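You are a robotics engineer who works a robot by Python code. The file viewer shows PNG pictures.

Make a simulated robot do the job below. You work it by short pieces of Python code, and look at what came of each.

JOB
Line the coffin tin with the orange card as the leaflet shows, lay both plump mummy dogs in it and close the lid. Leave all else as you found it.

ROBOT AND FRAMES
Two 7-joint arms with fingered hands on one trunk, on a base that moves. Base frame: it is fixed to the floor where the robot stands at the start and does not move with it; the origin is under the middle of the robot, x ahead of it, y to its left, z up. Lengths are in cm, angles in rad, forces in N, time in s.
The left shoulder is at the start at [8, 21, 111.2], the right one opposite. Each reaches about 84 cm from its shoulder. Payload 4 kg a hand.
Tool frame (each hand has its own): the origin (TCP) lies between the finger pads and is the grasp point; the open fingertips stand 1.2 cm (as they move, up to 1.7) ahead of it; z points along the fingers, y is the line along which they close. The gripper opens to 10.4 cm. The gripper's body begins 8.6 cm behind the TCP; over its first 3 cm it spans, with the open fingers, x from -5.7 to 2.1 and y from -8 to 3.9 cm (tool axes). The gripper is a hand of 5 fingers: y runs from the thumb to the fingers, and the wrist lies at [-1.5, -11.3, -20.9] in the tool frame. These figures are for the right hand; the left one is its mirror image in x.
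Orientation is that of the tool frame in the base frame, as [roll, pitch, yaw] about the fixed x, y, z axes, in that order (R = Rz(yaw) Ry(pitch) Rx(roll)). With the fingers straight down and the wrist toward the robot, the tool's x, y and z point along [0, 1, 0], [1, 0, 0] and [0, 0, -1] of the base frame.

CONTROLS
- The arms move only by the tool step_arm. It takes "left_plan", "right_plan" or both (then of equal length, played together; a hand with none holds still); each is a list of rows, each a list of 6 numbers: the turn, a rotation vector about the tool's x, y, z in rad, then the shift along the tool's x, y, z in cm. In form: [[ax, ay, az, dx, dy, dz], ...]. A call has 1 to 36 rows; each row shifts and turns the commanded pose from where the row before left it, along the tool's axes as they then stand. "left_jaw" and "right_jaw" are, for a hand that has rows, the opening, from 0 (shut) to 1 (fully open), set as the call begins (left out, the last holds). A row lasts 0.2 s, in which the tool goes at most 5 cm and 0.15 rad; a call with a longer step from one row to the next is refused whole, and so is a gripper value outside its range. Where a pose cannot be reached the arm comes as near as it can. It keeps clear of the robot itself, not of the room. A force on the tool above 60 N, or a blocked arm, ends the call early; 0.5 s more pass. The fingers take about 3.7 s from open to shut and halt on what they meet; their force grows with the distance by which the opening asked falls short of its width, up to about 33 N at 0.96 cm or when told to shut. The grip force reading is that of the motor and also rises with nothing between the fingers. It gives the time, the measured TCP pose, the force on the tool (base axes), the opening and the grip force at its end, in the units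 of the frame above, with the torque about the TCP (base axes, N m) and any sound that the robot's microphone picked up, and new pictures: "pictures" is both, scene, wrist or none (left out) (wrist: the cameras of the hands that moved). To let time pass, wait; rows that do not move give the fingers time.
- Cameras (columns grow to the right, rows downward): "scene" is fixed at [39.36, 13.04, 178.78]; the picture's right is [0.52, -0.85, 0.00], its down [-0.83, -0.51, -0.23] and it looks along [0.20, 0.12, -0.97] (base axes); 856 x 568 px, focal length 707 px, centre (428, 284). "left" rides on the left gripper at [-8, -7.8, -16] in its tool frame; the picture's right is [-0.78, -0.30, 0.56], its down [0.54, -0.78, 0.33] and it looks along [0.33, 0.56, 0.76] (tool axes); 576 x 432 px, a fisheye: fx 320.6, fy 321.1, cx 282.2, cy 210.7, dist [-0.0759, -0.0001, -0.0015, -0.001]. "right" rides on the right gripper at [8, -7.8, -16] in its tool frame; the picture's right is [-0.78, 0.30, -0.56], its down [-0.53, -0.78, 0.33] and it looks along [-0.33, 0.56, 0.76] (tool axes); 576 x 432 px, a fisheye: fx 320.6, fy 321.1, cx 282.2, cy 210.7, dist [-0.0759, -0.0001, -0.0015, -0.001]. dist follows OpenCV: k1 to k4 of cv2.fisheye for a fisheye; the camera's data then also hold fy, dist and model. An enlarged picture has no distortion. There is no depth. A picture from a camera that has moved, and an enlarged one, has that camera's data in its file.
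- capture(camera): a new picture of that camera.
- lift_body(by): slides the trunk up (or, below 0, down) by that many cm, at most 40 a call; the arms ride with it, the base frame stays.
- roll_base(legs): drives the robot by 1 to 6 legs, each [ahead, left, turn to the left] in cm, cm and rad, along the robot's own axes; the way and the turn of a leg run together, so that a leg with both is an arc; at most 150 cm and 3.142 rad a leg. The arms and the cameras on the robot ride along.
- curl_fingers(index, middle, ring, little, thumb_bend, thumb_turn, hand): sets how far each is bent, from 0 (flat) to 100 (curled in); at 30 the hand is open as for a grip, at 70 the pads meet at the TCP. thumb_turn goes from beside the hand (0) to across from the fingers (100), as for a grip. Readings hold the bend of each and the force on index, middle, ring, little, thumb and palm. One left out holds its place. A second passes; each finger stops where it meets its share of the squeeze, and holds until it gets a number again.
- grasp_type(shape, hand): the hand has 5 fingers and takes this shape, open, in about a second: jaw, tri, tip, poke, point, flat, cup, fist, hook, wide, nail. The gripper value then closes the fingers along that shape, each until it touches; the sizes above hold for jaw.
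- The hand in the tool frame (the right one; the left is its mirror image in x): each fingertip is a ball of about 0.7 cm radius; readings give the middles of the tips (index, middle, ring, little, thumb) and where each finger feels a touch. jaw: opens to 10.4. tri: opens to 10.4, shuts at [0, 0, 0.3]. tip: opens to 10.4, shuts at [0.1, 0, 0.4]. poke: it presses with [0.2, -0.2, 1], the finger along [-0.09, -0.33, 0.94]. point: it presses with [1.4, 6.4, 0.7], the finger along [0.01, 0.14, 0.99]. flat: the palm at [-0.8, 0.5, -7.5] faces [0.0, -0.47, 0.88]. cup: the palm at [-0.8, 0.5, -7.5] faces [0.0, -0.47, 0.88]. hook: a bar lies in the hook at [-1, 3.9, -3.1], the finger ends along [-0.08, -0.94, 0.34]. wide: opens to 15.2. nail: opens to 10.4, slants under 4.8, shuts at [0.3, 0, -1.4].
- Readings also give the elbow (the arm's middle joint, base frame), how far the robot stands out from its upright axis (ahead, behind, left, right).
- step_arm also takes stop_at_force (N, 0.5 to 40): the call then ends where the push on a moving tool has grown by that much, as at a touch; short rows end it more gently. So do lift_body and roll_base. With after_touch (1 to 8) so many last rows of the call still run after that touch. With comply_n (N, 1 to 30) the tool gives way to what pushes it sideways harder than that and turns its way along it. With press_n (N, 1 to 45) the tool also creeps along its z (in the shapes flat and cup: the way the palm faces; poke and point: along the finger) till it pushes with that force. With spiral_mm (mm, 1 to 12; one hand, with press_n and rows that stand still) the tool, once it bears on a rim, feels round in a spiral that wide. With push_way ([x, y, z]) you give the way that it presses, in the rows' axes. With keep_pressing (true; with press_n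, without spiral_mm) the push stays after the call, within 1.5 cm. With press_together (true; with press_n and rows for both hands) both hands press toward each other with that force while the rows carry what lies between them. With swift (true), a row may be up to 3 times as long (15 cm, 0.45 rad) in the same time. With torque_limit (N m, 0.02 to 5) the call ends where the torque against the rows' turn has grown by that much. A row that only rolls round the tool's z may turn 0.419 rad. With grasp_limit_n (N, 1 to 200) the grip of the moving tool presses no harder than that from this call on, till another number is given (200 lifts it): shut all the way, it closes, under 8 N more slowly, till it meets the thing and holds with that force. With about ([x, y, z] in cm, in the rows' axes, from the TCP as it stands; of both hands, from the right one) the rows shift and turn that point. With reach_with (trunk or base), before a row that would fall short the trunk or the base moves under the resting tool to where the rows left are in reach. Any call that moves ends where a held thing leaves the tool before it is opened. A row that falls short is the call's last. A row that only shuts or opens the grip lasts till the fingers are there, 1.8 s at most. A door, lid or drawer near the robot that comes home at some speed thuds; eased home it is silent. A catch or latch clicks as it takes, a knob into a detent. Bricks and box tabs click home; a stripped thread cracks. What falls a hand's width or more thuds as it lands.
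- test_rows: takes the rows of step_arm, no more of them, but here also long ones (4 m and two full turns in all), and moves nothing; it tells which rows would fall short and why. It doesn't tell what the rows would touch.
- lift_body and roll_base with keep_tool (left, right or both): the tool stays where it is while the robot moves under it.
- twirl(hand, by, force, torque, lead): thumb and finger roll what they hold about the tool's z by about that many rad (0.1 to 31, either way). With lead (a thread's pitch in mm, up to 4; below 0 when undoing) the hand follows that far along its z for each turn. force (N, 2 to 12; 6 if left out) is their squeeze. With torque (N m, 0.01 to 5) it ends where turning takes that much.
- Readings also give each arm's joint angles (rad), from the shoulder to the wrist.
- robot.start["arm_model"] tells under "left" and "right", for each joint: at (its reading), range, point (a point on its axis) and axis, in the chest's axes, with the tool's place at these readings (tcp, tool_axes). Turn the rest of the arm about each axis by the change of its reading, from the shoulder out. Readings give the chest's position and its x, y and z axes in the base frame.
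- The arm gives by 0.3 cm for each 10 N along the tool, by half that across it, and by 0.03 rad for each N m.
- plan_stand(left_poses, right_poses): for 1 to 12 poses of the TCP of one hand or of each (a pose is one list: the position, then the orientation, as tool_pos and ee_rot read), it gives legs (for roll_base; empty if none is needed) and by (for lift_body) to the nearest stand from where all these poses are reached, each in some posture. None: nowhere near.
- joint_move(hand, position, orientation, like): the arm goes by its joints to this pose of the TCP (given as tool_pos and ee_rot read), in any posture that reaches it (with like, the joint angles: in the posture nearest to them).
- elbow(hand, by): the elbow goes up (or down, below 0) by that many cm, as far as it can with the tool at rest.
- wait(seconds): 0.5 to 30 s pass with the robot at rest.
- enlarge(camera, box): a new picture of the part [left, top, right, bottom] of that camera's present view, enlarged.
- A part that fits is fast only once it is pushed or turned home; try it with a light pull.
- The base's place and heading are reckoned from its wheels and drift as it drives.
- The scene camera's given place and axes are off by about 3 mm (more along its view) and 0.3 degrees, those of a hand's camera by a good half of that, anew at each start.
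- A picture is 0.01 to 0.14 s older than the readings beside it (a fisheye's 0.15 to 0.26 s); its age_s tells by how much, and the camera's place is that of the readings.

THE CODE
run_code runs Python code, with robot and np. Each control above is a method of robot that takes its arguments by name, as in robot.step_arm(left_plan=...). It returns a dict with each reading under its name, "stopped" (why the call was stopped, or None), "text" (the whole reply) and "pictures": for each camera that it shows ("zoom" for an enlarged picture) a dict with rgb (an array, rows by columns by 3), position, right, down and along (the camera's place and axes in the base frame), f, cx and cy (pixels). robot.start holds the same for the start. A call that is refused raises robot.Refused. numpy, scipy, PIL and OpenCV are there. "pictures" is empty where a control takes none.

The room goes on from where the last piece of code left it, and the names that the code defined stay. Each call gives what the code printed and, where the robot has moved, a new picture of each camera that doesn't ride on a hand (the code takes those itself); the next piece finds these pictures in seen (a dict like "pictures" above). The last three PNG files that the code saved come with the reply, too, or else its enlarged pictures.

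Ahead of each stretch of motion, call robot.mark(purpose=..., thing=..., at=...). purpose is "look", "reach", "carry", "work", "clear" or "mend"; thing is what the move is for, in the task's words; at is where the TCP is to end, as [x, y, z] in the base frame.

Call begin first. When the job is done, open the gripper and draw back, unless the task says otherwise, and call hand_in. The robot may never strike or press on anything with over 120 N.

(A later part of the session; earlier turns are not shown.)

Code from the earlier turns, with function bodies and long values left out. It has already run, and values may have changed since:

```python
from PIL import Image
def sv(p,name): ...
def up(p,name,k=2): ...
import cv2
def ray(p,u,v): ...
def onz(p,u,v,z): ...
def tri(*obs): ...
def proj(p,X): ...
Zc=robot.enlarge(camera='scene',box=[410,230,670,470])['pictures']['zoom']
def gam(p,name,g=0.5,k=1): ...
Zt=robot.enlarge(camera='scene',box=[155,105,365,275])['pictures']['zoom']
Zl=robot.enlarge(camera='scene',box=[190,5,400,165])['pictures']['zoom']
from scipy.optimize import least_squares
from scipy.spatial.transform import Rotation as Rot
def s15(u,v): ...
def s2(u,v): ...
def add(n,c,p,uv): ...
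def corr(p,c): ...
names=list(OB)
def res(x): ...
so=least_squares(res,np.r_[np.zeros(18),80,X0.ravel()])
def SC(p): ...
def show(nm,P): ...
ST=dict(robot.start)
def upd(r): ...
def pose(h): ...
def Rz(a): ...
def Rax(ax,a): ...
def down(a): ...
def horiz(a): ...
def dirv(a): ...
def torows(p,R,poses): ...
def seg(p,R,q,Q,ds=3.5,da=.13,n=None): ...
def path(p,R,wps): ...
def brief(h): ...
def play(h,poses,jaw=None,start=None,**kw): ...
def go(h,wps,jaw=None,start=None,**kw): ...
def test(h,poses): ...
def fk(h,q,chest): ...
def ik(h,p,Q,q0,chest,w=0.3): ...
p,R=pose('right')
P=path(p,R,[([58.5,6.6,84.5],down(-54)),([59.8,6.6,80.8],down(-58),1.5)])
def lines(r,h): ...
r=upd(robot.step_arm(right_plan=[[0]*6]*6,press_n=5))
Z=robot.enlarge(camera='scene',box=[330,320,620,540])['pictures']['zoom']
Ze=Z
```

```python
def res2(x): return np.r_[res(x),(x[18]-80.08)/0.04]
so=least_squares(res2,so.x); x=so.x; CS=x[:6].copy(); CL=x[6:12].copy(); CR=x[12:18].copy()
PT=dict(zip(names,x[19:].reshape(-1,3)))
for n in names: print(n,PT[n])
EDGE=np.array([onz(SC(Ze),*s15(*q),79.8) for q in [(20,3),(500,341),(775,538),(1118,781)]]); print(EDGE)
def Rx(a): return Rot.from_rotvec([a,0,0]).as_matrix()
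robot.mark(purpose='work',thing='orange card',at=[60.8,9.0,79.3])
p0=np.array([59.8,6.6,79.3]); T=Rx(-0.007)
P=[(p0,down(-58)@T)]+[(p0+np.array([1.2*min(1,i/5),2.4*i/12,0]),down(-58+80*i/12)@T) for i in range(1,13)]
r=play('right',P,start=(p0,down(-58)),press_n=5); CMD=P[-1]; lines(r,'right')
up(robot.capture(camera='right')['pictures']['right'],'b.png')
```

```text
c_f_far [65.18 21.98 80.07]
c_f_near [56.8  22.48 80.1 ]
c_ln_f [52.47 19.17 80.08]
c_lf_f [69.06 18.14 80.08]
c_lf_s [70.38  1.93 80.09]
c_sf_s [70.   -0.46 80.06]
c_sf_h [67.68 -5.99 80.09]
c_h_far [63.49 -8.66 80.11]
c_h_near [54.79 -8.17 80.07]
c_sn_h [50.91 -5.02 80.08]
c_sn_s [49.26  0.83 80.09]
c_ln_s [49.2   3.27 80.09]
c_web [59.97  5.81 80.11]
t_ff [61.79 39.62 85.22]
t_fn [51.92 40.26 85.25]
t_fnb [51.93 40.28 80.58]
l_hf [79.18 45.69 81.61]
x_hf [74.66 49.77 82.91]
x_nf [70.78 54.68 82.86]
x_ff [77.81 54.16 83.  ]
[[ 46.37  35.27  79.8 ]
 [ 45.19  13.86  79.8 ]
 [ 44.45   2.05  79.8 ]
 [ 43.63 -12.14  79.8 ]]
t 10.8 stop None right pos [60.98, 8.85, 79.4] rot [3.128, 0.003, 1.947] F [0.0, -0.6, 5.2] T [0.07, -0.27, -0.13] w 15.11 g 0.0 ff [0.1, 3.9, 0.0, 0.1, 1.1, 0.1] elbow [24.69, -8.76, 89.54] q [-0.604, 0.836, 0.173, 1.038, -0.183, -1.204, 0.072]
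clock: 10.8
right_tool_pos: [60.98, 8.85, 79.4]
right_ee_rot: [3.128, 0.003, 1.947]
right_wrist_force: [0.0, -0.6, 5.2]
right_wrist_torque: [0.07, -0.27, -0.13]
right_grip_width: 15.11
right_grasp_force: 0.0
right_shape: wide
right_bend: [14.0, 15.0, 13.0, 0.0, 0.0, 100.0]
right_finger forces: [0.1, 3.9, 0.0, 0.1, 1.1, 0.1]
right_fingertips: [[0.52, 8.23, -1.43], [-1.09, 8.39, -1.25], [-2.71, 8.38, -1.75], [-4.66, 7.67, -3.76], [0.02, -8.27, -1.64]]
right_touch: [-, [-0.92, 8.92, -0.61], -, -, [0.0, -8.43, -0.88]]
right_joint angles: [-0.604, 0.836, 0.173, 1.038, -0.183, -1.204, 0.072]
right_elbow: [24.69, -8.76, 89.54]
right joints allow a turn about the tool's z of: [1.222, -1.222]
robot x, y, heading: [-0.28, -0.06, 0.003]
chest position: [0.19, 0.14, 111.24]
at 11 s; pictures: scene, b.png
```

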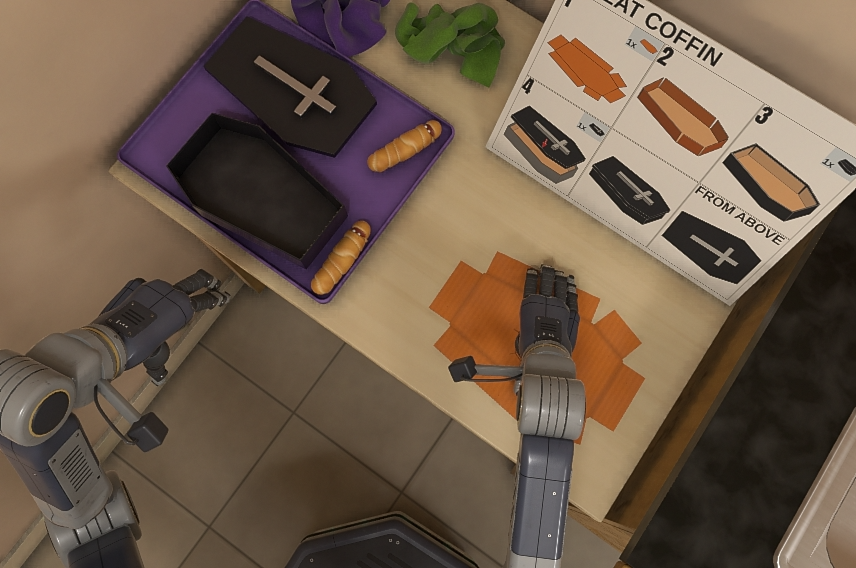

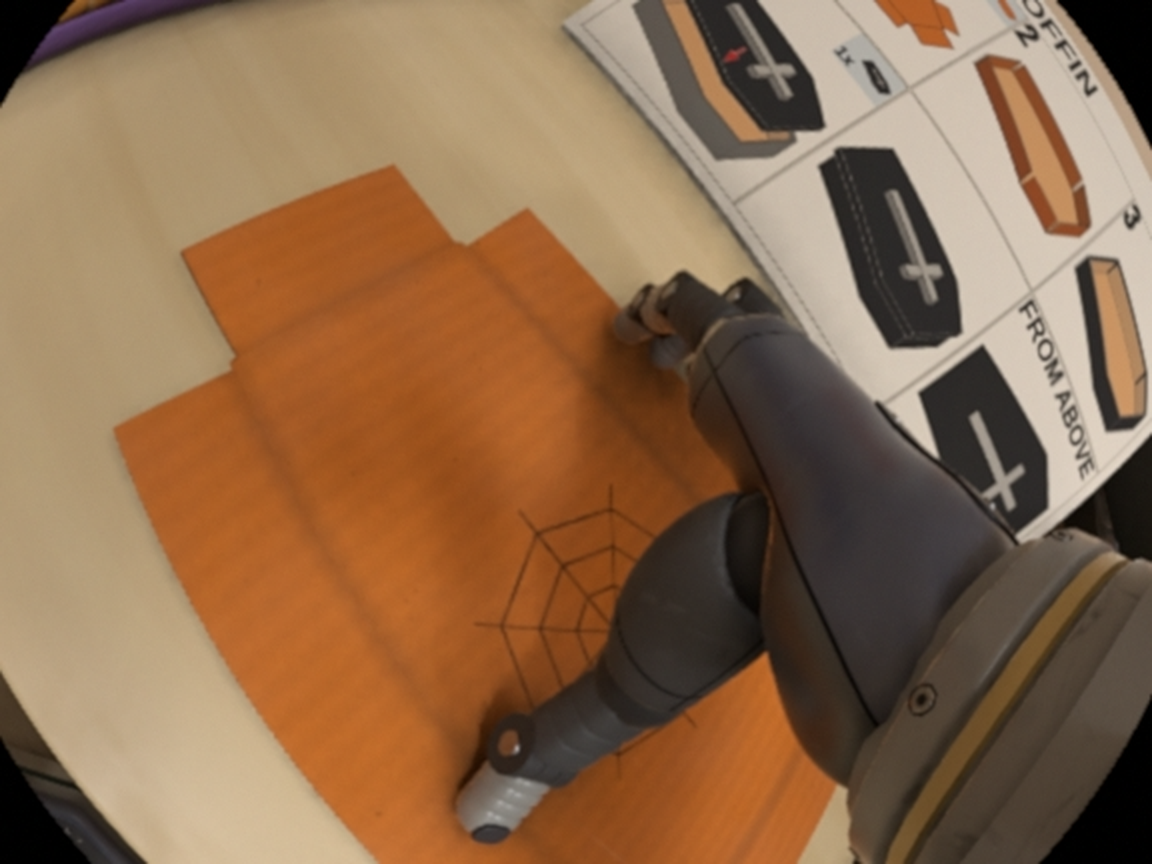

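```python
robot.mark(purpose='mend',thing='orange card',at=[59.7,7.0,81.3])
r=go('right',[([60.9,8.8,81.3],down(20)),([59.7,7.0,81.3],down(-58))])
r=upd(robot.curl_fingers(index=9,middle=9,ring=9,hand='right')); lines(r,'right')
up(robot.capture(camera='right')['pictures']['right'],'b.png')
L1=robot.capture(camera='left')['pictures']['left']; u,v=proj(L1,[59.7,7,84])[0]; print(u,v)
Z=robot.enlarge(camera='left',box=[int(u-50),0,int(u+50),60])['pictures']['zoom']; gam(Z,'a.png',g=.7,k=2)
```

```text
t 13.6 stop None right pos [59.75, 7.14, 81.07] rot [-3.136, 0.005, 0.565] F [0.3, -0.9, 0.1] T [0.0, -0.01, 0.0] w 15.17 g 0.1 ff [0.1, 0.0, 0.0, 0.0, 0.0, 0.0] elbow [28.48, -2.26, 99.56] q [-0.726, 1.23, 0.185, 0.375, -0.813, -1.653, 1.628]
clock: 14.9
right_tool_pos: [59.73, 7.15, 81.06]
right_ee_rot: [-3.139, 0.007, 0.567]
right_wrist_force: [0.0, -0.1, -0.4]
right_mean force: [0.05, -0.07, -0.03]
right_wrist_torque: [-0.01, -0.01, -0.01]
right_grip_width: 15.56
right_grasp_force: 0.0
right_shape: fingers
right_bend: [9.0, 12.0, 9.0, 0.0, 0.0, 100.0]
right_finger forces: [0.0, 0.1, 0.1, 0.0, 0.1, 0.0]
right_fingertips: [[1.06, 8.63, -1.38], [-1.13, 9.03, -0.74], [-3.1, 8.82, -1.4], [-4.66, 7.67, -3.76], [0.06, -8.34, -1.51]]
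right_joint angles: [-0.726, 1.229, 0.183, 0.379, -0.812, -1.651, 1.623]
right_elbow: [28.48, -2.26, 99.56]
robot x, y, heading: [-0.28, -0.06, 0.003]
chest position: [0.34, 0.23, 111.25]
475.81737795392337 2.9307673295338077
at 15 s; pictures: scene, b.png, a.png
```

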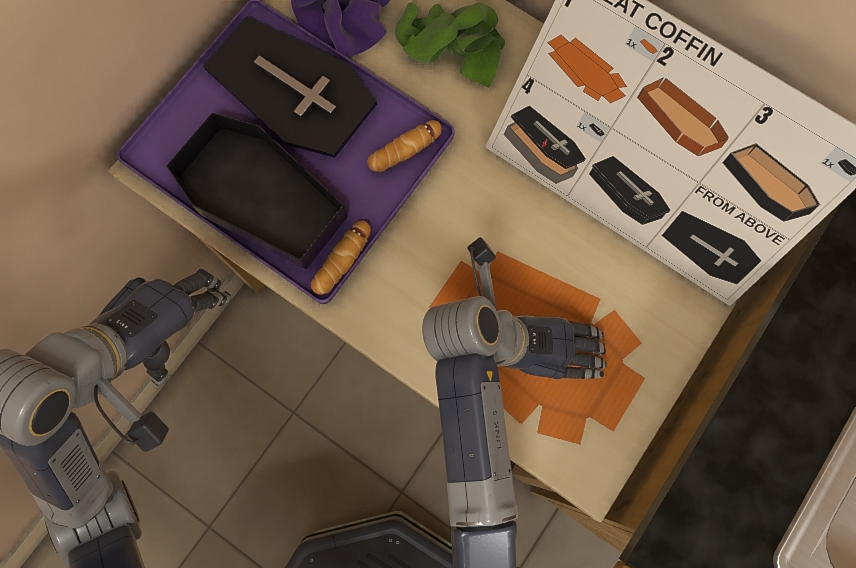

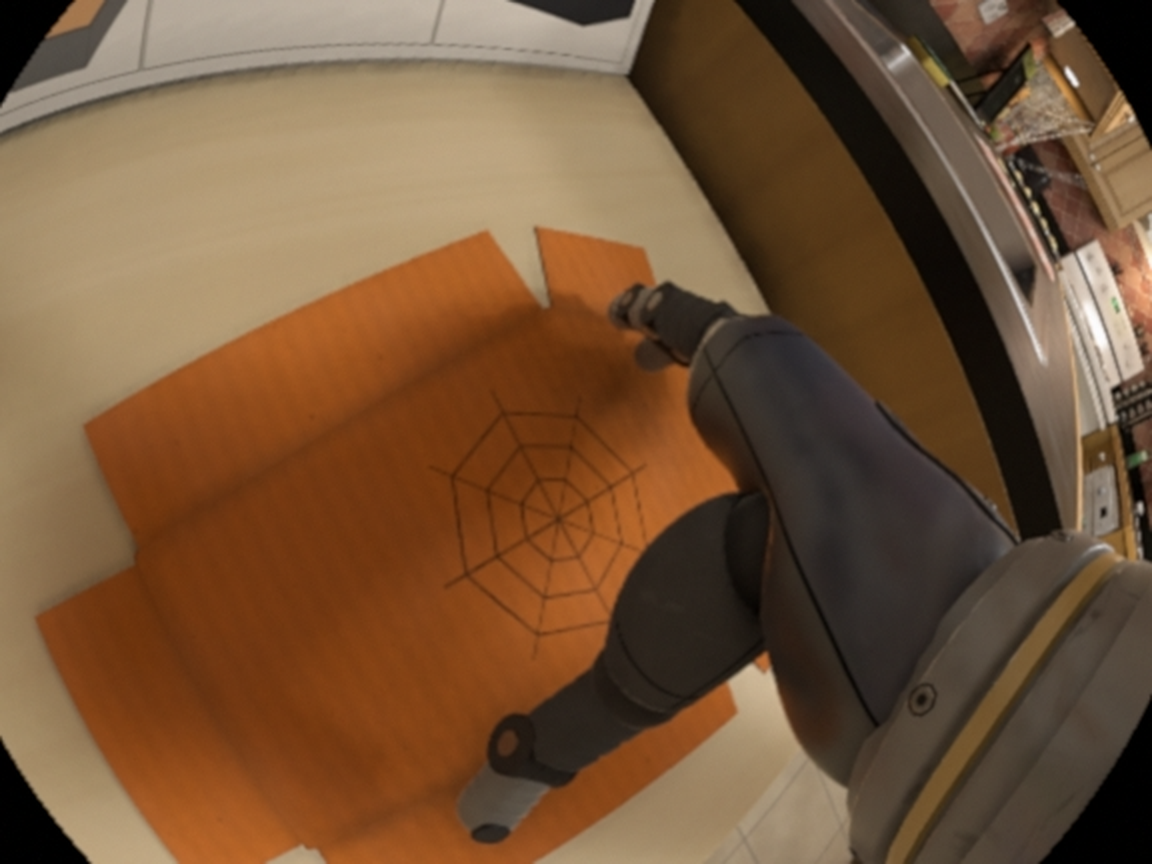

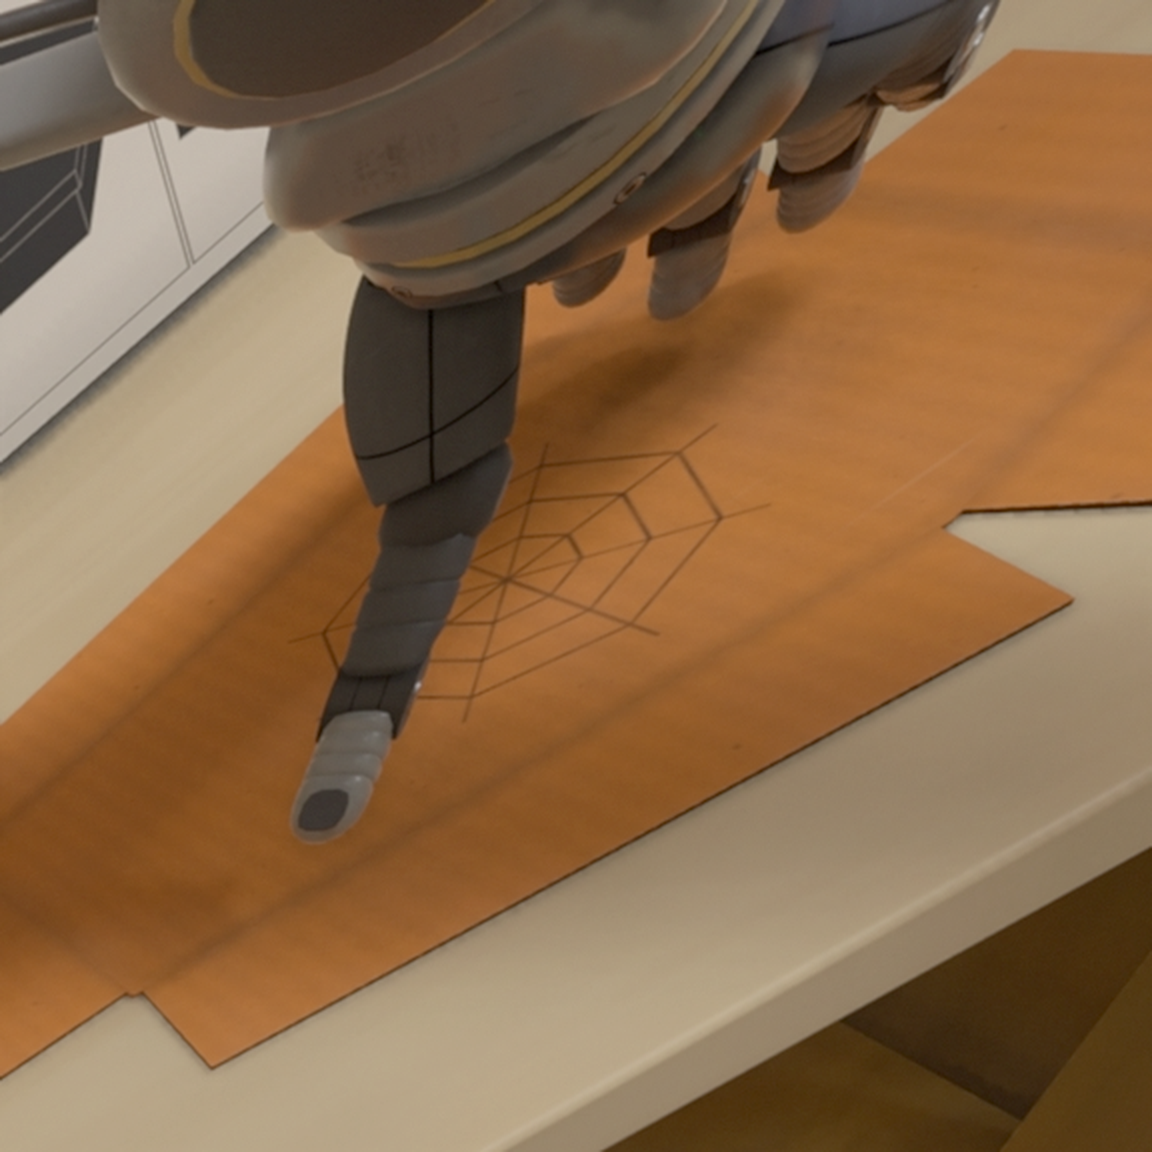

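```python
robot.mark(purpose='reach',thing='orange card',at=[59.7,7.0,79.5])
T=Rx(-0.045)
r=go('right',[([59.7,7.0,80.1],down(-58)@T,.5)]); print(ST['right_fingertips'])
r=upd(robot.step_arm(right_plan=[[0]*6]*6,press_n=4)); lines(r,'right')
```

```text
t 15.7 stop None right pos [59.54, 6.94, 80.0] rot [3.098, 0.001, 0.559] F [-0.4, -1.1, 1.1] T [0.01, 0.03, 0.01] w 15.56 g 0.0 ff [0.0, 0.0, 0.1, 0.1, 0.1, 0.0] elbow [28.04, -2.09, 99.09] q [-0.737, 1.216, 0.162, 0.346, -0.836, -1.639, 1.676]
[[1.06, 8.63, -1.38], [-1.05, 9.39, -0.79], [-3.1, 8.82, -1.4], [-4.66, 7.67, -3.76], [0.06, -8.34, -1.51]]
clock: 17.1
right_tool_pos: [59.76, 7.0, 79.59]
right_ee_rot: [3.104, -0.002, 0.558]
right_wrist_force: [0.3, -0.4, 4.6]
right_mean force: [-0.2, 0.0, 1.63]
right_wrist_torque: [0.19, 0.13, 0.03]
right_grip_width: 15.59
right_grasp_force: 2.4
right_shape: fingers
right_bend: [9.0, 9.0, 9.0, 0.0, 0.0, 100.0]
right_finger forces: [0.0, 1.0, 0.0, 0.1, 3.6, 0.1]
right_fingertips: [[1.06, 8.63, -1.38], [-1.1, 9.33, -0.91], [-3.1, 8.82, -1.4], [-4.66, 7.67, -3.76], [0.08, -8.4, -1.66]]
right_touch: [-, [-1.06, 9.39, -0.26], -, -, [-0.05, -8.39, -1.06]]
right_joint angles: [-0.731, 1.22, 0.164, 0.323, -0.833, -1.62, 1.688]
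right_elbow: [28.17, -2.17, 98.88]
right joints allow a turn about the tool's z of: [0.0, -2.793]
robot x, y, heading: [-0.28, -0.06, 0.003]
chest position: [0.31, 0.16, 111.23]
at 17 s; pictures: scene
```

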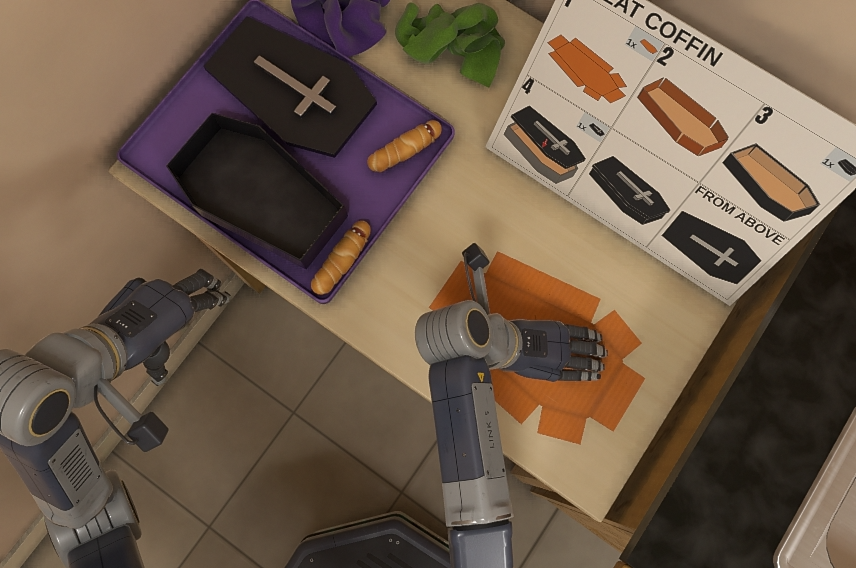

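```python
robot.mark(purpose='work',thing='orange card',at=[60.6,7.8,79.6])
p0=np.array([59.7,7.0,79.6]); T2=Rx(-0.031)
P=[(p0,down(-58)@T2)]+[(p0+np.array([.9*i/5,.8*i/5,0]),down(-58+28*i/5)@T2) for i in range(1,6)]
r=play('right',P,start=(p0,down(-58)@T),press_n=4); CMD=P[-1]; print(ST['right_touch'])
up(robot.capture(camera='right')['pictures']['right'],'b.png')
```

```text
t 18.8 stop None right pos [60.51, 7.61, 79.59] rot [3.1, -0.005, 1.038] F [-0.6, -0.3, 5.8] T [-0.14, -0.13, -0.17] w 15.59 g 2.6 ff [0.0, 4.0, 0.0, 0.0, 1.9, 0.0] elbow [25.46, -4.97, 92.73] q [-0.73, 0.979, 0.127, 0.773, -0.733, -1.457, 1.152]
[None, [-1.28, 9.25, -0.18], None, None, [0.15, -8.41, -0.86]]
at 19 s; pictures: scene, b.png
```

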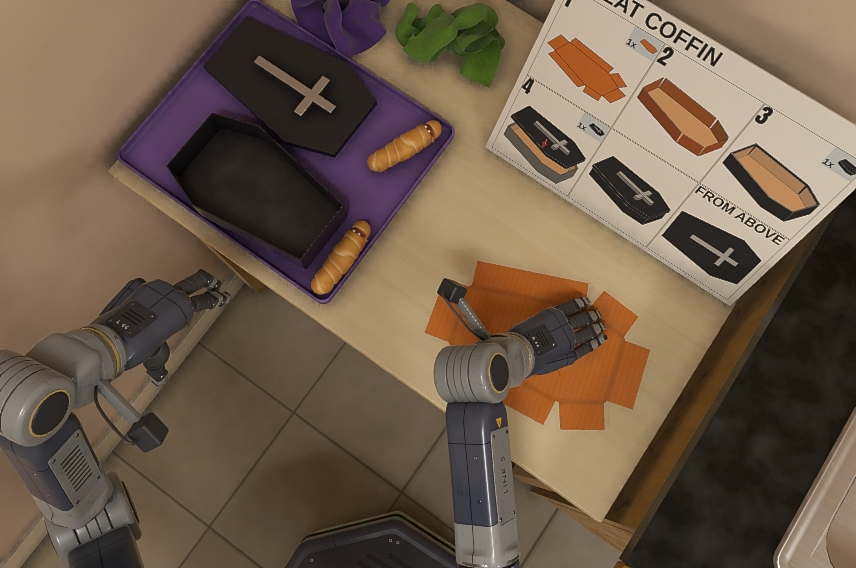

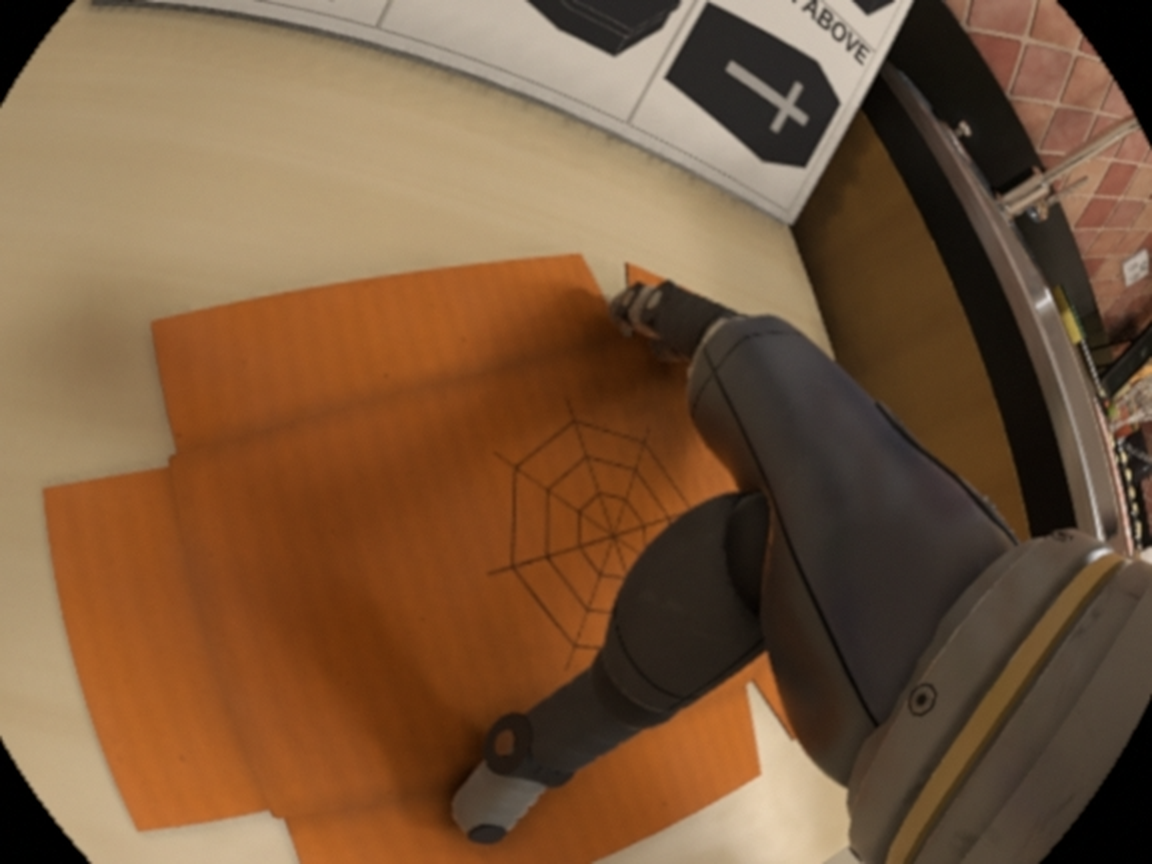

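```python
from scipy.ndimage import map_coordinates, gaussian_filter
# card model (local: x toward head, y left), symmetric
cb=np.array([onz(SC(Zc),*q,80.08) for q in [(214,219),(299,99),(553,224),(623,316),(537,448),(425,415)]])
f=(PT['c_f_far']+PT['c_f_near'])/2; h=(PT['c_h_far']+PT['c_h_near'])/2; c0=(f+h)/2; a0=np.degrees(np.arctan2(*(h-f)[[1,0]]))
loc=lambda P,c,a:((np.atleast_2d(P)-c)@Rz(a))[:,:2]
print(c0,a0); print(loc(cb,c0,a0))
for n in names:
    if n.startswith('c_'): print(n,loc(PT[n],c0,a0))
tin_o=np.array([onz(SC(Zt),*s15(*q),85.22) for q in [(846,781),(1063,502),(637,101),(401,38),(171,305),(304,499)]])
tin_i=np.array([onz(SC(Zt),*s15(*q),85.22) for q in [(845,772),(1055,502),(633,107),(403,45),(179,305),(309,495)]])
lid=np.array([onz(SC(Zl),*s15(*q),81.62) for q in [(155,326),(385,60),(931,311),(1075,507),(851,794),(592,727)]])
def hexpose(P):
    f=(P[0]+P[1])/2;h=(P[3]+P[4])/2;return (f+h)/2,np.degrees(np.arctan2(*(h-f)[[1,0]]))
TC,TA=hexpose(tin_o); LC,LA=hexpose(lid); print(TC,TA,LC,LA)
print(loc(tin_o,TC,TA),loc(tin_i,TC,TA),loc(lid,LC,LA),sep='\n')
```

```text
[60.06  6.91 80.08] -93.45440418018983
[[-11.58  -4.55]
 [-11.58   4.55]
 [  5.22   6.94]
 [ 11.55   4.64]
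 [ 11.49  -4.81]
 [  5.12  -6.98]]
c_f_far [[-15.35   4.2 ]]
c_f_near [[-15.35  -4.2 ]]
c_ln_f [[-11.79  -8.32]]
c_lf_f [[-11.76   8.31]]
c_lf_s [[ 4.34 10.6 ]]
c_sf_s [[ 6.76 10.36]]
c_sf_h [[12.41  8.38]]
c_h_far [[15.34  4.35]]
c_h_near [[15.36 -4.35]]
c_sn_h [[12.46 -8.42]]
c_sn_s [[  6.71 -10.41]]
c_ln_s [[  4.29 -10.63]]
c_web [[ 1.1  -0.02]]
[57.68 51.92 85.22] 86.11126215194432 [74.59 58.36 81.62] -93.3339567609458
[[-12.02   4.94]
 [-11.97  -4.94]
 [  5.26  -7.49]
 [ 11.99  -5.07]
 [ 12.     5.07]
 [  5.24   7.32]]
[[-11.84   4.76]
 [-11.79  -4.81]
 [  5.23  -7.28]
 [ 11.8   -4.93]
 [ 11.82   4.93]
 [  5.2    7.15]]
[[-12.42  -5.26]
 [-12.39   5.26]
 [  5.4    7.91]
 [ 12.38   5.32]
 [ 12.43  -5.32]
 [  5.34  -7.87]]
at 19 s; pictures: none, as the robot has not moved
```

```python
CB=np.array([[-11.56,-4.55],[5.17,-6.96],[11.53,-4.72],[11.53,4.72],[5.17,6.96],[-11.56,4.55]])
FL=[[(-15.35,4.2),(-15.35,-4.2)],[(-11.78,-8.32),(4.31,-10.61)],[(6.73,-10.38),(12.43,-8.40)],[(15.35,-4.35),(15.35,4.35)],[(12.43,8.40),(6.73,10.38)],[(4.31,10.61),(-11.78,8.32)]]
CSEG=[]
for a,b in FL:
    a=np.array(a);b=np.array(b);d=(b-a)/np.linalg.norm(b-a);nin=np.array([-d[1],d[0]])
    CSEG+=[(a+3.8*nin,a),(a,b),(b,b+3.8*nin)]
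def W(P,c,R):
    P=np.atleast_2d(P); P=np.c_[P,np.zeros(len(P))] if P.shape[1]==2 else P
    return P@R.T+c
def orange(p):
    a=p['rgb'].astype(float);return gaussian_filter((a[...,0]-a[...,1])/(a[...,0]+a[...,1]+20),0.6)
def fitcard(p,c,a,rng=(2.0,1.0,.4,.25),segs=None):
    M=orange(p);c=np.array(c,float)
    S=[];N=[]
    for s,e in (segs or CSEG):
        L=np.linalg.norm(e-s);d=(e-s)/L
        for t in np.arange(.4,L-.3,.4): S.append(s+d*t);N.append([d[1],-d[0]])
    S=np.array(S);N=np.array(N)
    for g in rng:
        ts=np.linspace(-g,g,81);obs=[]
        for i,(s,n) in enumerate(zip(S,N)):
            X=W(s+ts[:,None]*n,c,Rz(a));uv=proj(p,X)
            if uv.min()<1 or uv[:,0].max()>M.shape[1]-2 or uv[:,1].max()>M.shape[0]-2: continue
            v=map_coordinates(M,[uv[:,1],uv[:,0]],order=1);k=np.where((v[:-1]>.17)&(v[1:]<=.17))[0]
            if len(k): k=k[np.argmin(abs(k-40))];w=(v[k]-.17)/(v[k]-v[k+1]);obs.append((i,X[k]*(1-w)+X[k+1]*w))
        I=[o[0] for o in obs];X=np.array([o[1] for o in obs])
        fn=lambda q:((loc(X,np.r_[q[:2],c[2]],q[2])-S[I])*N[I]).sum(1)
        s_=least_squares(fn,[c[0],c[1],a],loss='cauchy',f_scale=g/6);c[:2]=s_.x[:2];a=s_.x[2]
    print('card',c,round(a,2),'n',len(I),'of',len(S),'med',np.median(abs(s_.fun)).round(3));return c,a
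def draw(p,name,polys,k=1.5,g=1):
    a=(255*(p['rgb']/255.)**g).astype(np.uint8);a=cv2.resize(a,None,fx=k,fy=k,interpolation=cv2.INTER_CUBIC)
    for P,col,cl in polys:
        uv=(proj(p,P)+.5)*k-.5;cv2.polylines(a,[np.round(uv*16).astype(np.int32)],cl,col,1,cv2.LINE_AA,4)
    Image.fromarray(a).save(name)
def cardpolys(c,R): return [(W(np.array(s),c,R),(0,255,255),False) for s in CSEG]
def zs(box): return SC(robot.enlarge(camera='scene',box=box)['pictures']['zoom'])
Z=zs([390,230,690,470]); CC,CA=fitcard(Z,[60.3,7.3,80.08],-79); draw(Z,'a.png',cardpolys(CC,Rz(CA)))
p,R=pose('right'); print(loc(W(np.array(ST['right_fingertips']),p,R),CC,CA), ST['right_fingertips'])
```

```text
card [60.38  6.85 80.08] -78.24 n 196 of 242 med 0.032
[[ 4.27  7.33]
 [ 6.5   6.27]
 [ 7.47  4.67]
 [ 7.79  2.69]
 [-6.53 -5.95]] [[1.06, 8.63, -1.38], [-1.31, 9.32, -0.73], [-3.1, 8.82, -1.4], [-4.66, 7.67, -3.76], [0.11, -8.47, -1.61]]
at 19 s; pictures: a.png
```

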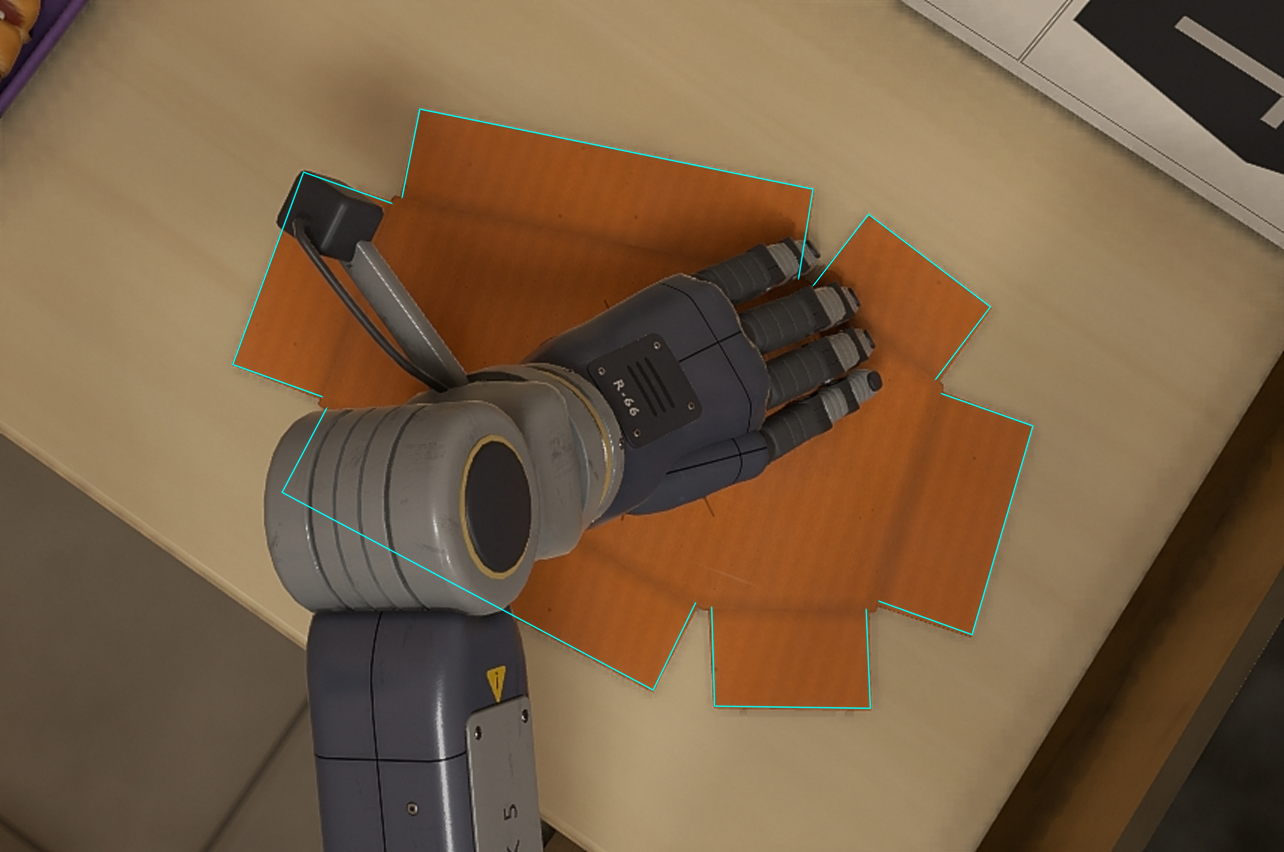

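```python
r=upd(robot.wait(seconds=0.5)); lines(r,'right')
```

```text
clock: 19.3
right_tool_pos: [60.52, 7.61, 79.56]
right_ee_rot: [3.107, -0.002, 1.041]
right_wrist_force: [-0.6, 0.3, 4.3]
right_mean force: [-0.15, -0.77, 5.71]
right_wrist_torque: [0.01, -0.04, -0.07]
right_grip_width: 15.59
right_grasp_force: 1.9
right_shape: fingers
right_bend: [9.0, 10.0, 9.0, 0.0, 0.0, 100.0]
right_finger forces: [0.1, 2.5, 0.0, 0.0, 1.8, 0.0]
right_fingertips: [[1.06, 8.63, -1.38], [-0.49, 9.22, -0.77], [-3.1, 8.82, -1.4], [-4.66, 7.67, -3.76], [0.11, -8.47, -1.61]]
right_touch: [-, [-0.57, 9.22, -0.3], -, -, [0.09, -8.34, -0.93]]
right_joint angles: [-0.728, 0.983, 0.129, 0.77, -0.728, -1.459, 1.147]
right_elbow: [25.68, -5.06, 92.94]
robot x, y, heading: [-0.28, -0.06, 0.003]
chest position: [0.29, 0.14, 111.22]
at 19 s; pictures: scene
```

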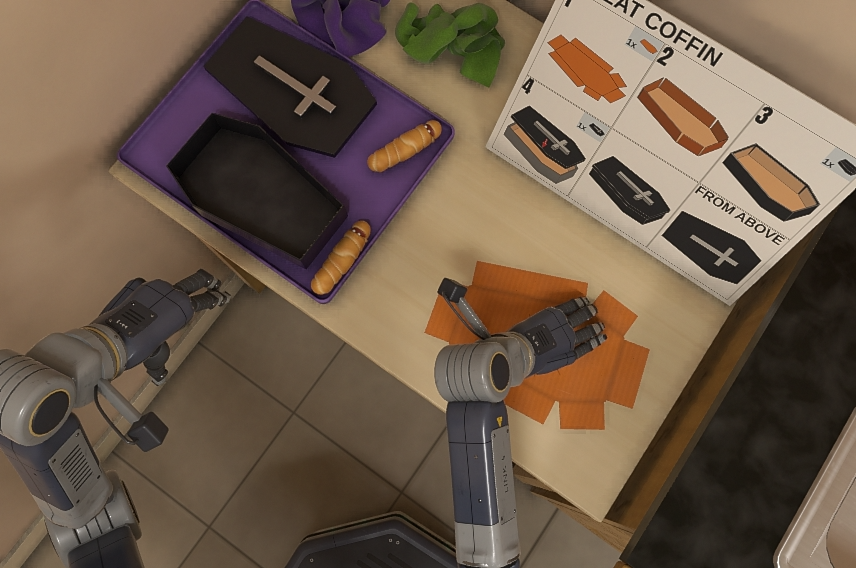

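```python
Z=zs([390,230,690,470]); CC,CA=fitcard(Z,CC,CA)
robot.mark(purpose='work',thing='orange card',at=[61.2,9.2,79.6])
p0=CMD[0]; T3=Rx(-0.033)
P=[(p0+np.array([.6*i/7,1.4*i/7,0]),down(-30+50*i/7)@T3) for i in range(1,8)]
r=play('right',P,start=CMD,press_n=5); CMD=P[-1]; print(ST['right_touch'],ST['right_fingertips'])
def findcard(Z,c,a0,a1):
    M=orange(Z)>.17; best=None
    S=np.concatenate([[s+(e-s)*t for t in np.linspace(.1,.9,max(2,int(np.linalg.norm(e-s))))] for s,e in CSEG])
    N=np.concatenate([[np.array([(e-s)[1],-(e-s)[0]])/np.linalg.norm(e-s)]*max(2,int(np.linalg.norm(e-s))) for s,e in CSEG])
    def sm(X):
        uv=np.round(proj(Z,X)).astype(int);return M[np.clip(uv[:,1],0,M.shape[0]-1),np.clip(uv[:,0],0,M.shape[1]-1)]
    for a in np.arange(a0,a1,3):
        for dx in np.arange(-4,4.1,1):
            for dy in np.arange(-4,4.1,1):
                cc=np.array(c)+[dx,dy,0];sc=(sm(W(S-.7*N,cc,Rz(a)))&~sm(W(S+.7*N,cc,Rz(a)))).sum()
                if best is None or sc>best[0]: best=(sc,cc,a)
    return fitcard(Z,best[1],best[2],(1,.5,.25))
Z=zs([380,200,700,470]); CC,CA=findcard(Z,[61,9,80.08],-80,-15); draw(Z,'a.png',cardpolys(CC,Rz(CA)))
p,R=pose('right'); print(loc(W(np.array(ST['right_fingertips']),p,R),CC,CA))
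```

```text
card [60.39  6.89 80.08] -78.0 n 192 of 242 med 0.031
t 21.2 stop None right pos [61.18, 9.13, 79.43] rot [3.112, -0.001, 1.911] F [-0.3, 1.6, 4.7] T [-0.08, 0.32, -0.15] w 15.6 g 1.8 ff [0.0, 0.4, 0.0, 0.0, 3.6, 0.0] elbow [25.04, -9.08, 89.7] q [-0.592, 0.827, 0.127, 1.044, -0.188, -1.194, 0.14]
[None, [-0.15, 9.59, -0.54], None, None, [0.29, -8.51, -0.97]] [[1.06, 8.63, -1.38], [-0.25, 9.54, -1.09], [-3.1, 8.82, -1.4], [-4.66, 7.67, -3.76], [0.17, -8.31, -1.6]]
card [61.49  7.75 80.08] -36.19 n 211 of 242 med 0.023
[[ 2.9   8.62]
 [ 4.5   8.64]
 [ 6.45  6.43]
 [ 7.05  4.54]
 [-5.91 -5.88]]
at 21 s; pictures: scene, a.png
```

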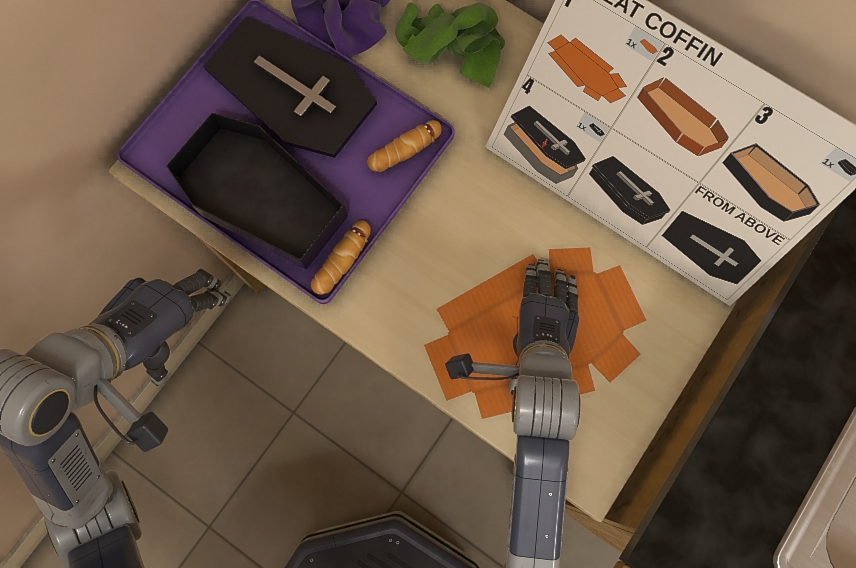

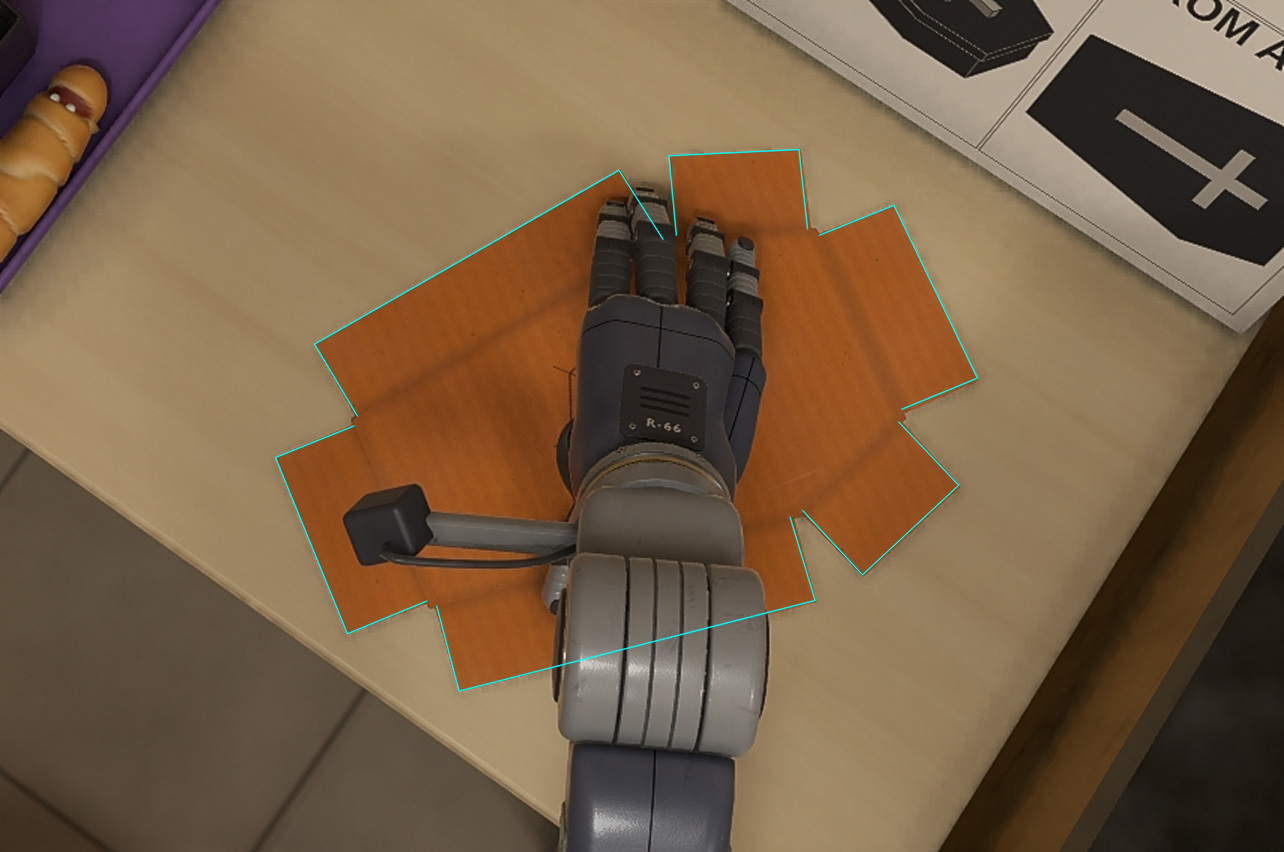

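```python
robot.mark(purpose='work',thing='orange card',at=[57.5,10.5,79.6])
p0=CMD[0]; T4=Rx(-0.021)
P=[(p0,down(20)@T4)]+[(p0+np.array([-3.7*(i/8)**2,1.3*i/8,0]),down(20+58*i/8)@T4) for i in range(1,9)]
test('right',P+[(np.array([53,10.5,79.6]),down(100)@T4),(np.array([50,10.5,79.6]),down(115)@T4)])
r=play('right',P,start=CMD,press_n=6); CMD=P[-1]; print(ST['right_touch'],ST['right_fingertips'])
Z=zs([360,210,680,480]); CC,CA=findcard(Z,[58,10,80.08],-30,30); draw(Z,'a.png',cardpolys(CC,Rz(CA)))
p,R=pose('right'); print(loc(W(np.array(ST['right_fingertips']),p,R),CC,CA))
```

```text
every row is in reach
right fingertips at the last pose, as now bent (base frame): [[45.4, 17.7, 80.9], [46.0, 19.1, 80.6], [49.0, 19.6, 80.9], [50.8, 19.2, 83.2], [53.4, 2.7, 80.7]]
t 23.2 stop stopped in row 8 (right hand): the held thing left the tool; the commanded pose is now the measured one right pos [59.57, 10.0, 79.47] rot [3.124, 0.003, 2.587] F [0.0, 0.2, 2.4] T [0.03, -0.04, 0.12] w 15.58 g 2.0 ff [0.1, 2.0, 0.0, 0.1, 1.0, 0.0] elbow [27.67, -11.08, 90.76] q [-0.461, 0.888, 0.11, 0.941, 0.309, -1.285, -0.656]
[None, [-1.19, 9.3, -0.54], None, None, [0.01, -8.34, -0.93]] [[1.06, 8.63, -1.38], [-1.15, 9.54, -1.07], [-3.1, 8.82, -1.4], [-4.66, 7.67, -3.76], [-0.02, -8.35, -1.59]]
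card [61.99  7.58 80.08] -14.24 n 197 of 242 med 0.024
[[-1.36 10.28]
 [ 1.02 10.49]
 [ 2.66  9.21]
 [ 3.78  7.6 ]
 [-5.45 -6.24]]
at 23 s; pictures: scene, a.png
```

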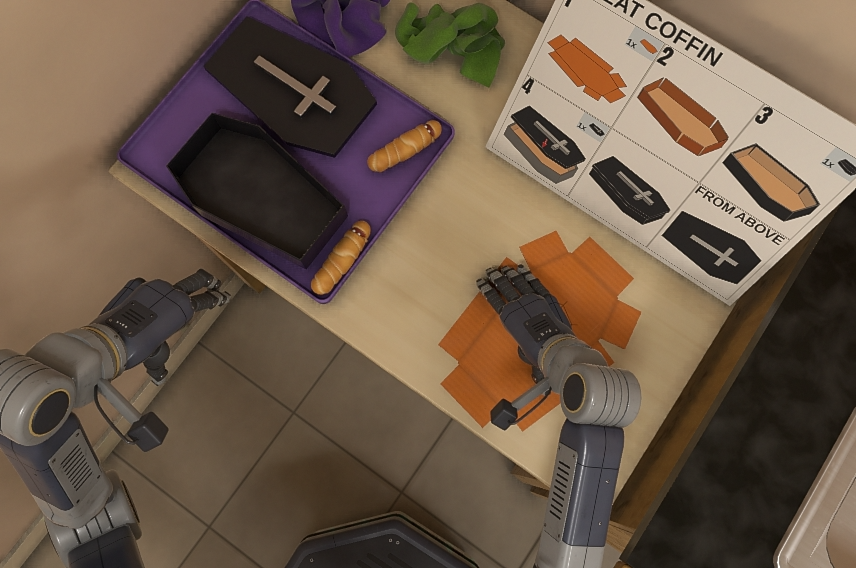

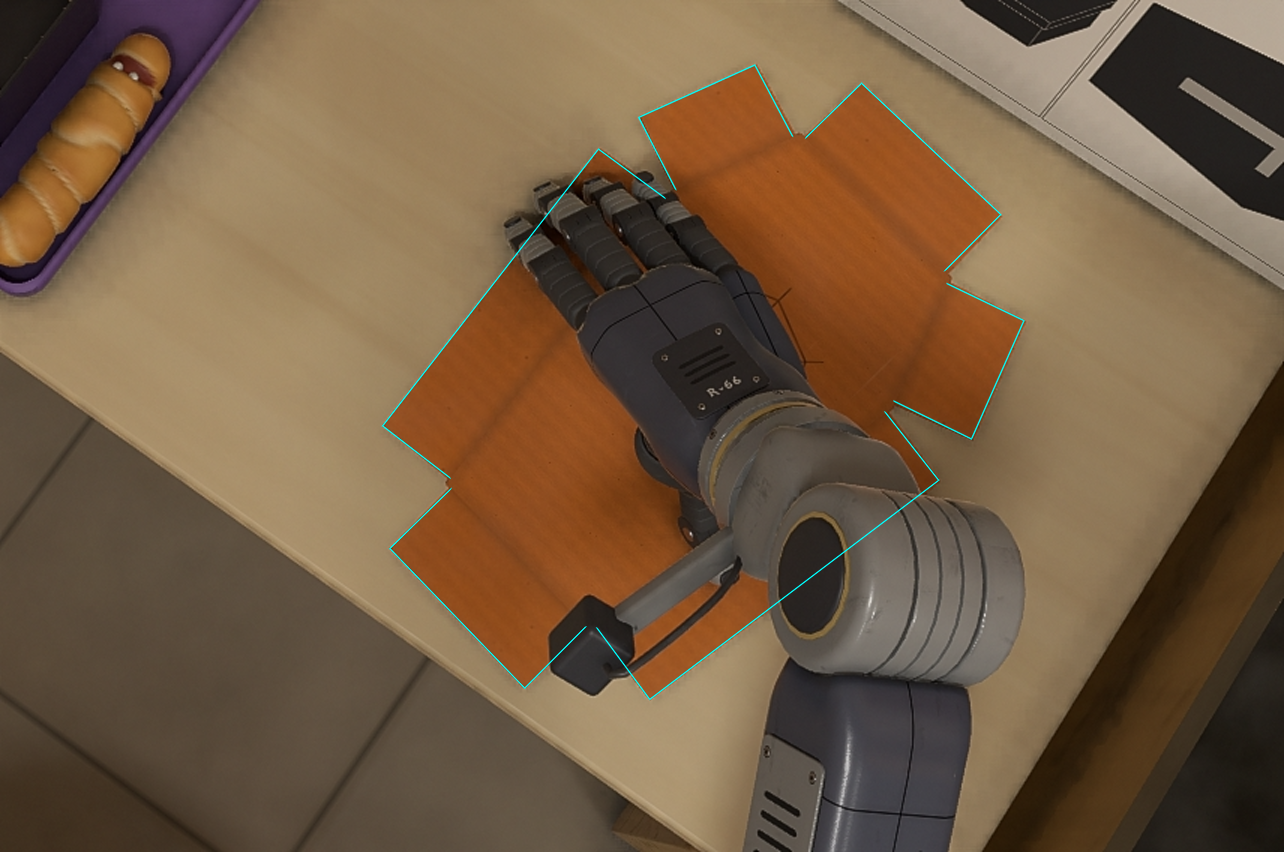

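```python
robot.mark(purpose='mend',thing='orange card',at=[61.8,7.7,79.5])
T5=Rx(-0.016)
p,R=pose('right')
r=go('right',[(p+[.3,-.3,1.6],down(54)@T5),([61.8,7.8,80.9],down(6)@T5),([61.8,7.8,79.8],down(4)@T5,.6)])
r=upd(robot.step_arm(right_plan=[[0]*6]*6,press_n=9)); lines(r,'right')
```

```text
t 24.0 stop stopped in row 3 (right hand): the held thing left the tool; the commanded pose is now the measured one right pos [60.0, 9.32, 80.85] rot [3.121, 0.002, 2.389] F [-0.9, 0.0, 0.4] T [-0.02, 0.01, 0.01] w 15.58 g 0.1 ff [0.0, 0.0, 0.1, 0.0, 0.0, 0.0] elbow [26.67, -11.15, 90.14] q [-0.485, 0.866, 0.108, 1.03, 0.185, -1.281, -0.426]
clock: 25.7
right_tool_pos: [60.03, 9.39, 79.47]
right_ee_rot: [3.112, 0.005, 2.391]
right_wrist_force: [-1.8, -0.4, 8.4]
right_mean force: [-0.15, -0.17, 2.89]
right_wrist_torque: [0.09, -0.15, 0.03]
right_grip_width: 15.56
right_grasp_force: 4.1
right_shape: fingers
right_bend: [9.0, 9.0, 9.0, 0.0, 0.0, 100.0]
right_finger forces: [0.0, 4.7, 0.0, 0.0, 3.0, 0.1]
right_fingertips: [[1.06, 8.63, -1.38], [-1.14, 9.39, -0.92], [-3.1, 8.82, -1.4], [-4.66, 7.67, -3.76], [-0.02, -8.36, -1.6]]
right_touch: [-, [-1.15, 9.42, -0.44], -, -, [0.03, -8.42, -0.94]]
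right_joint angles: [-0.483, 0.845, 0.108, 1.011, 0.194, -1.232, -0.442]
right_elbow: [26.71, -10.83, 89.79]
right joints allow a turn about the tool's z of: [1.745, -0.873]
robot x, y, heading: [-0.28, -0.06, 0.003]
chest position: [0.19, 0.17, 111.14]
at 26 s; pictures: scene
```

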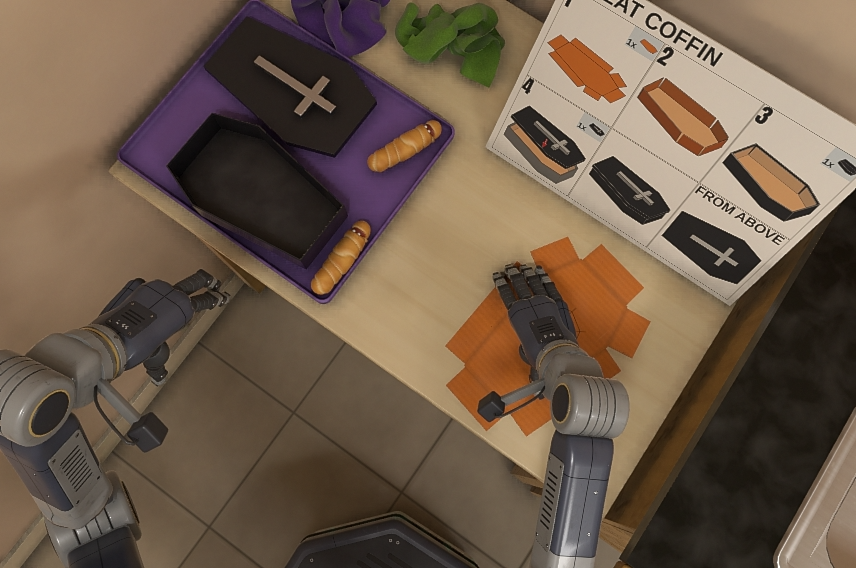

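```python
Z=zs([380,210,700,480]); CC,CA=findcard(Z,[61,7,80.08],-30,0); draw(Z,'a.png',cardpolys(CC,Rz(CA)))
p,R=pose('right'); print(loc(W(np.array(ST['right_fingertips']),p,R),CC,CA))
up(robot.capture(camera='right')['pictures']['right'],'b.png')
```

```text
card [61.89  6.25 80.08] -16.63 n 197 of 242 med 0.026
[[ 0.18 10.64]
 [ 2.49 10.35]
 [ 3.99  8.96]
 [ 4.83  7.18]
 [-6.4  -5.06]]
at 26 s; pictures: a.png, b.png
```

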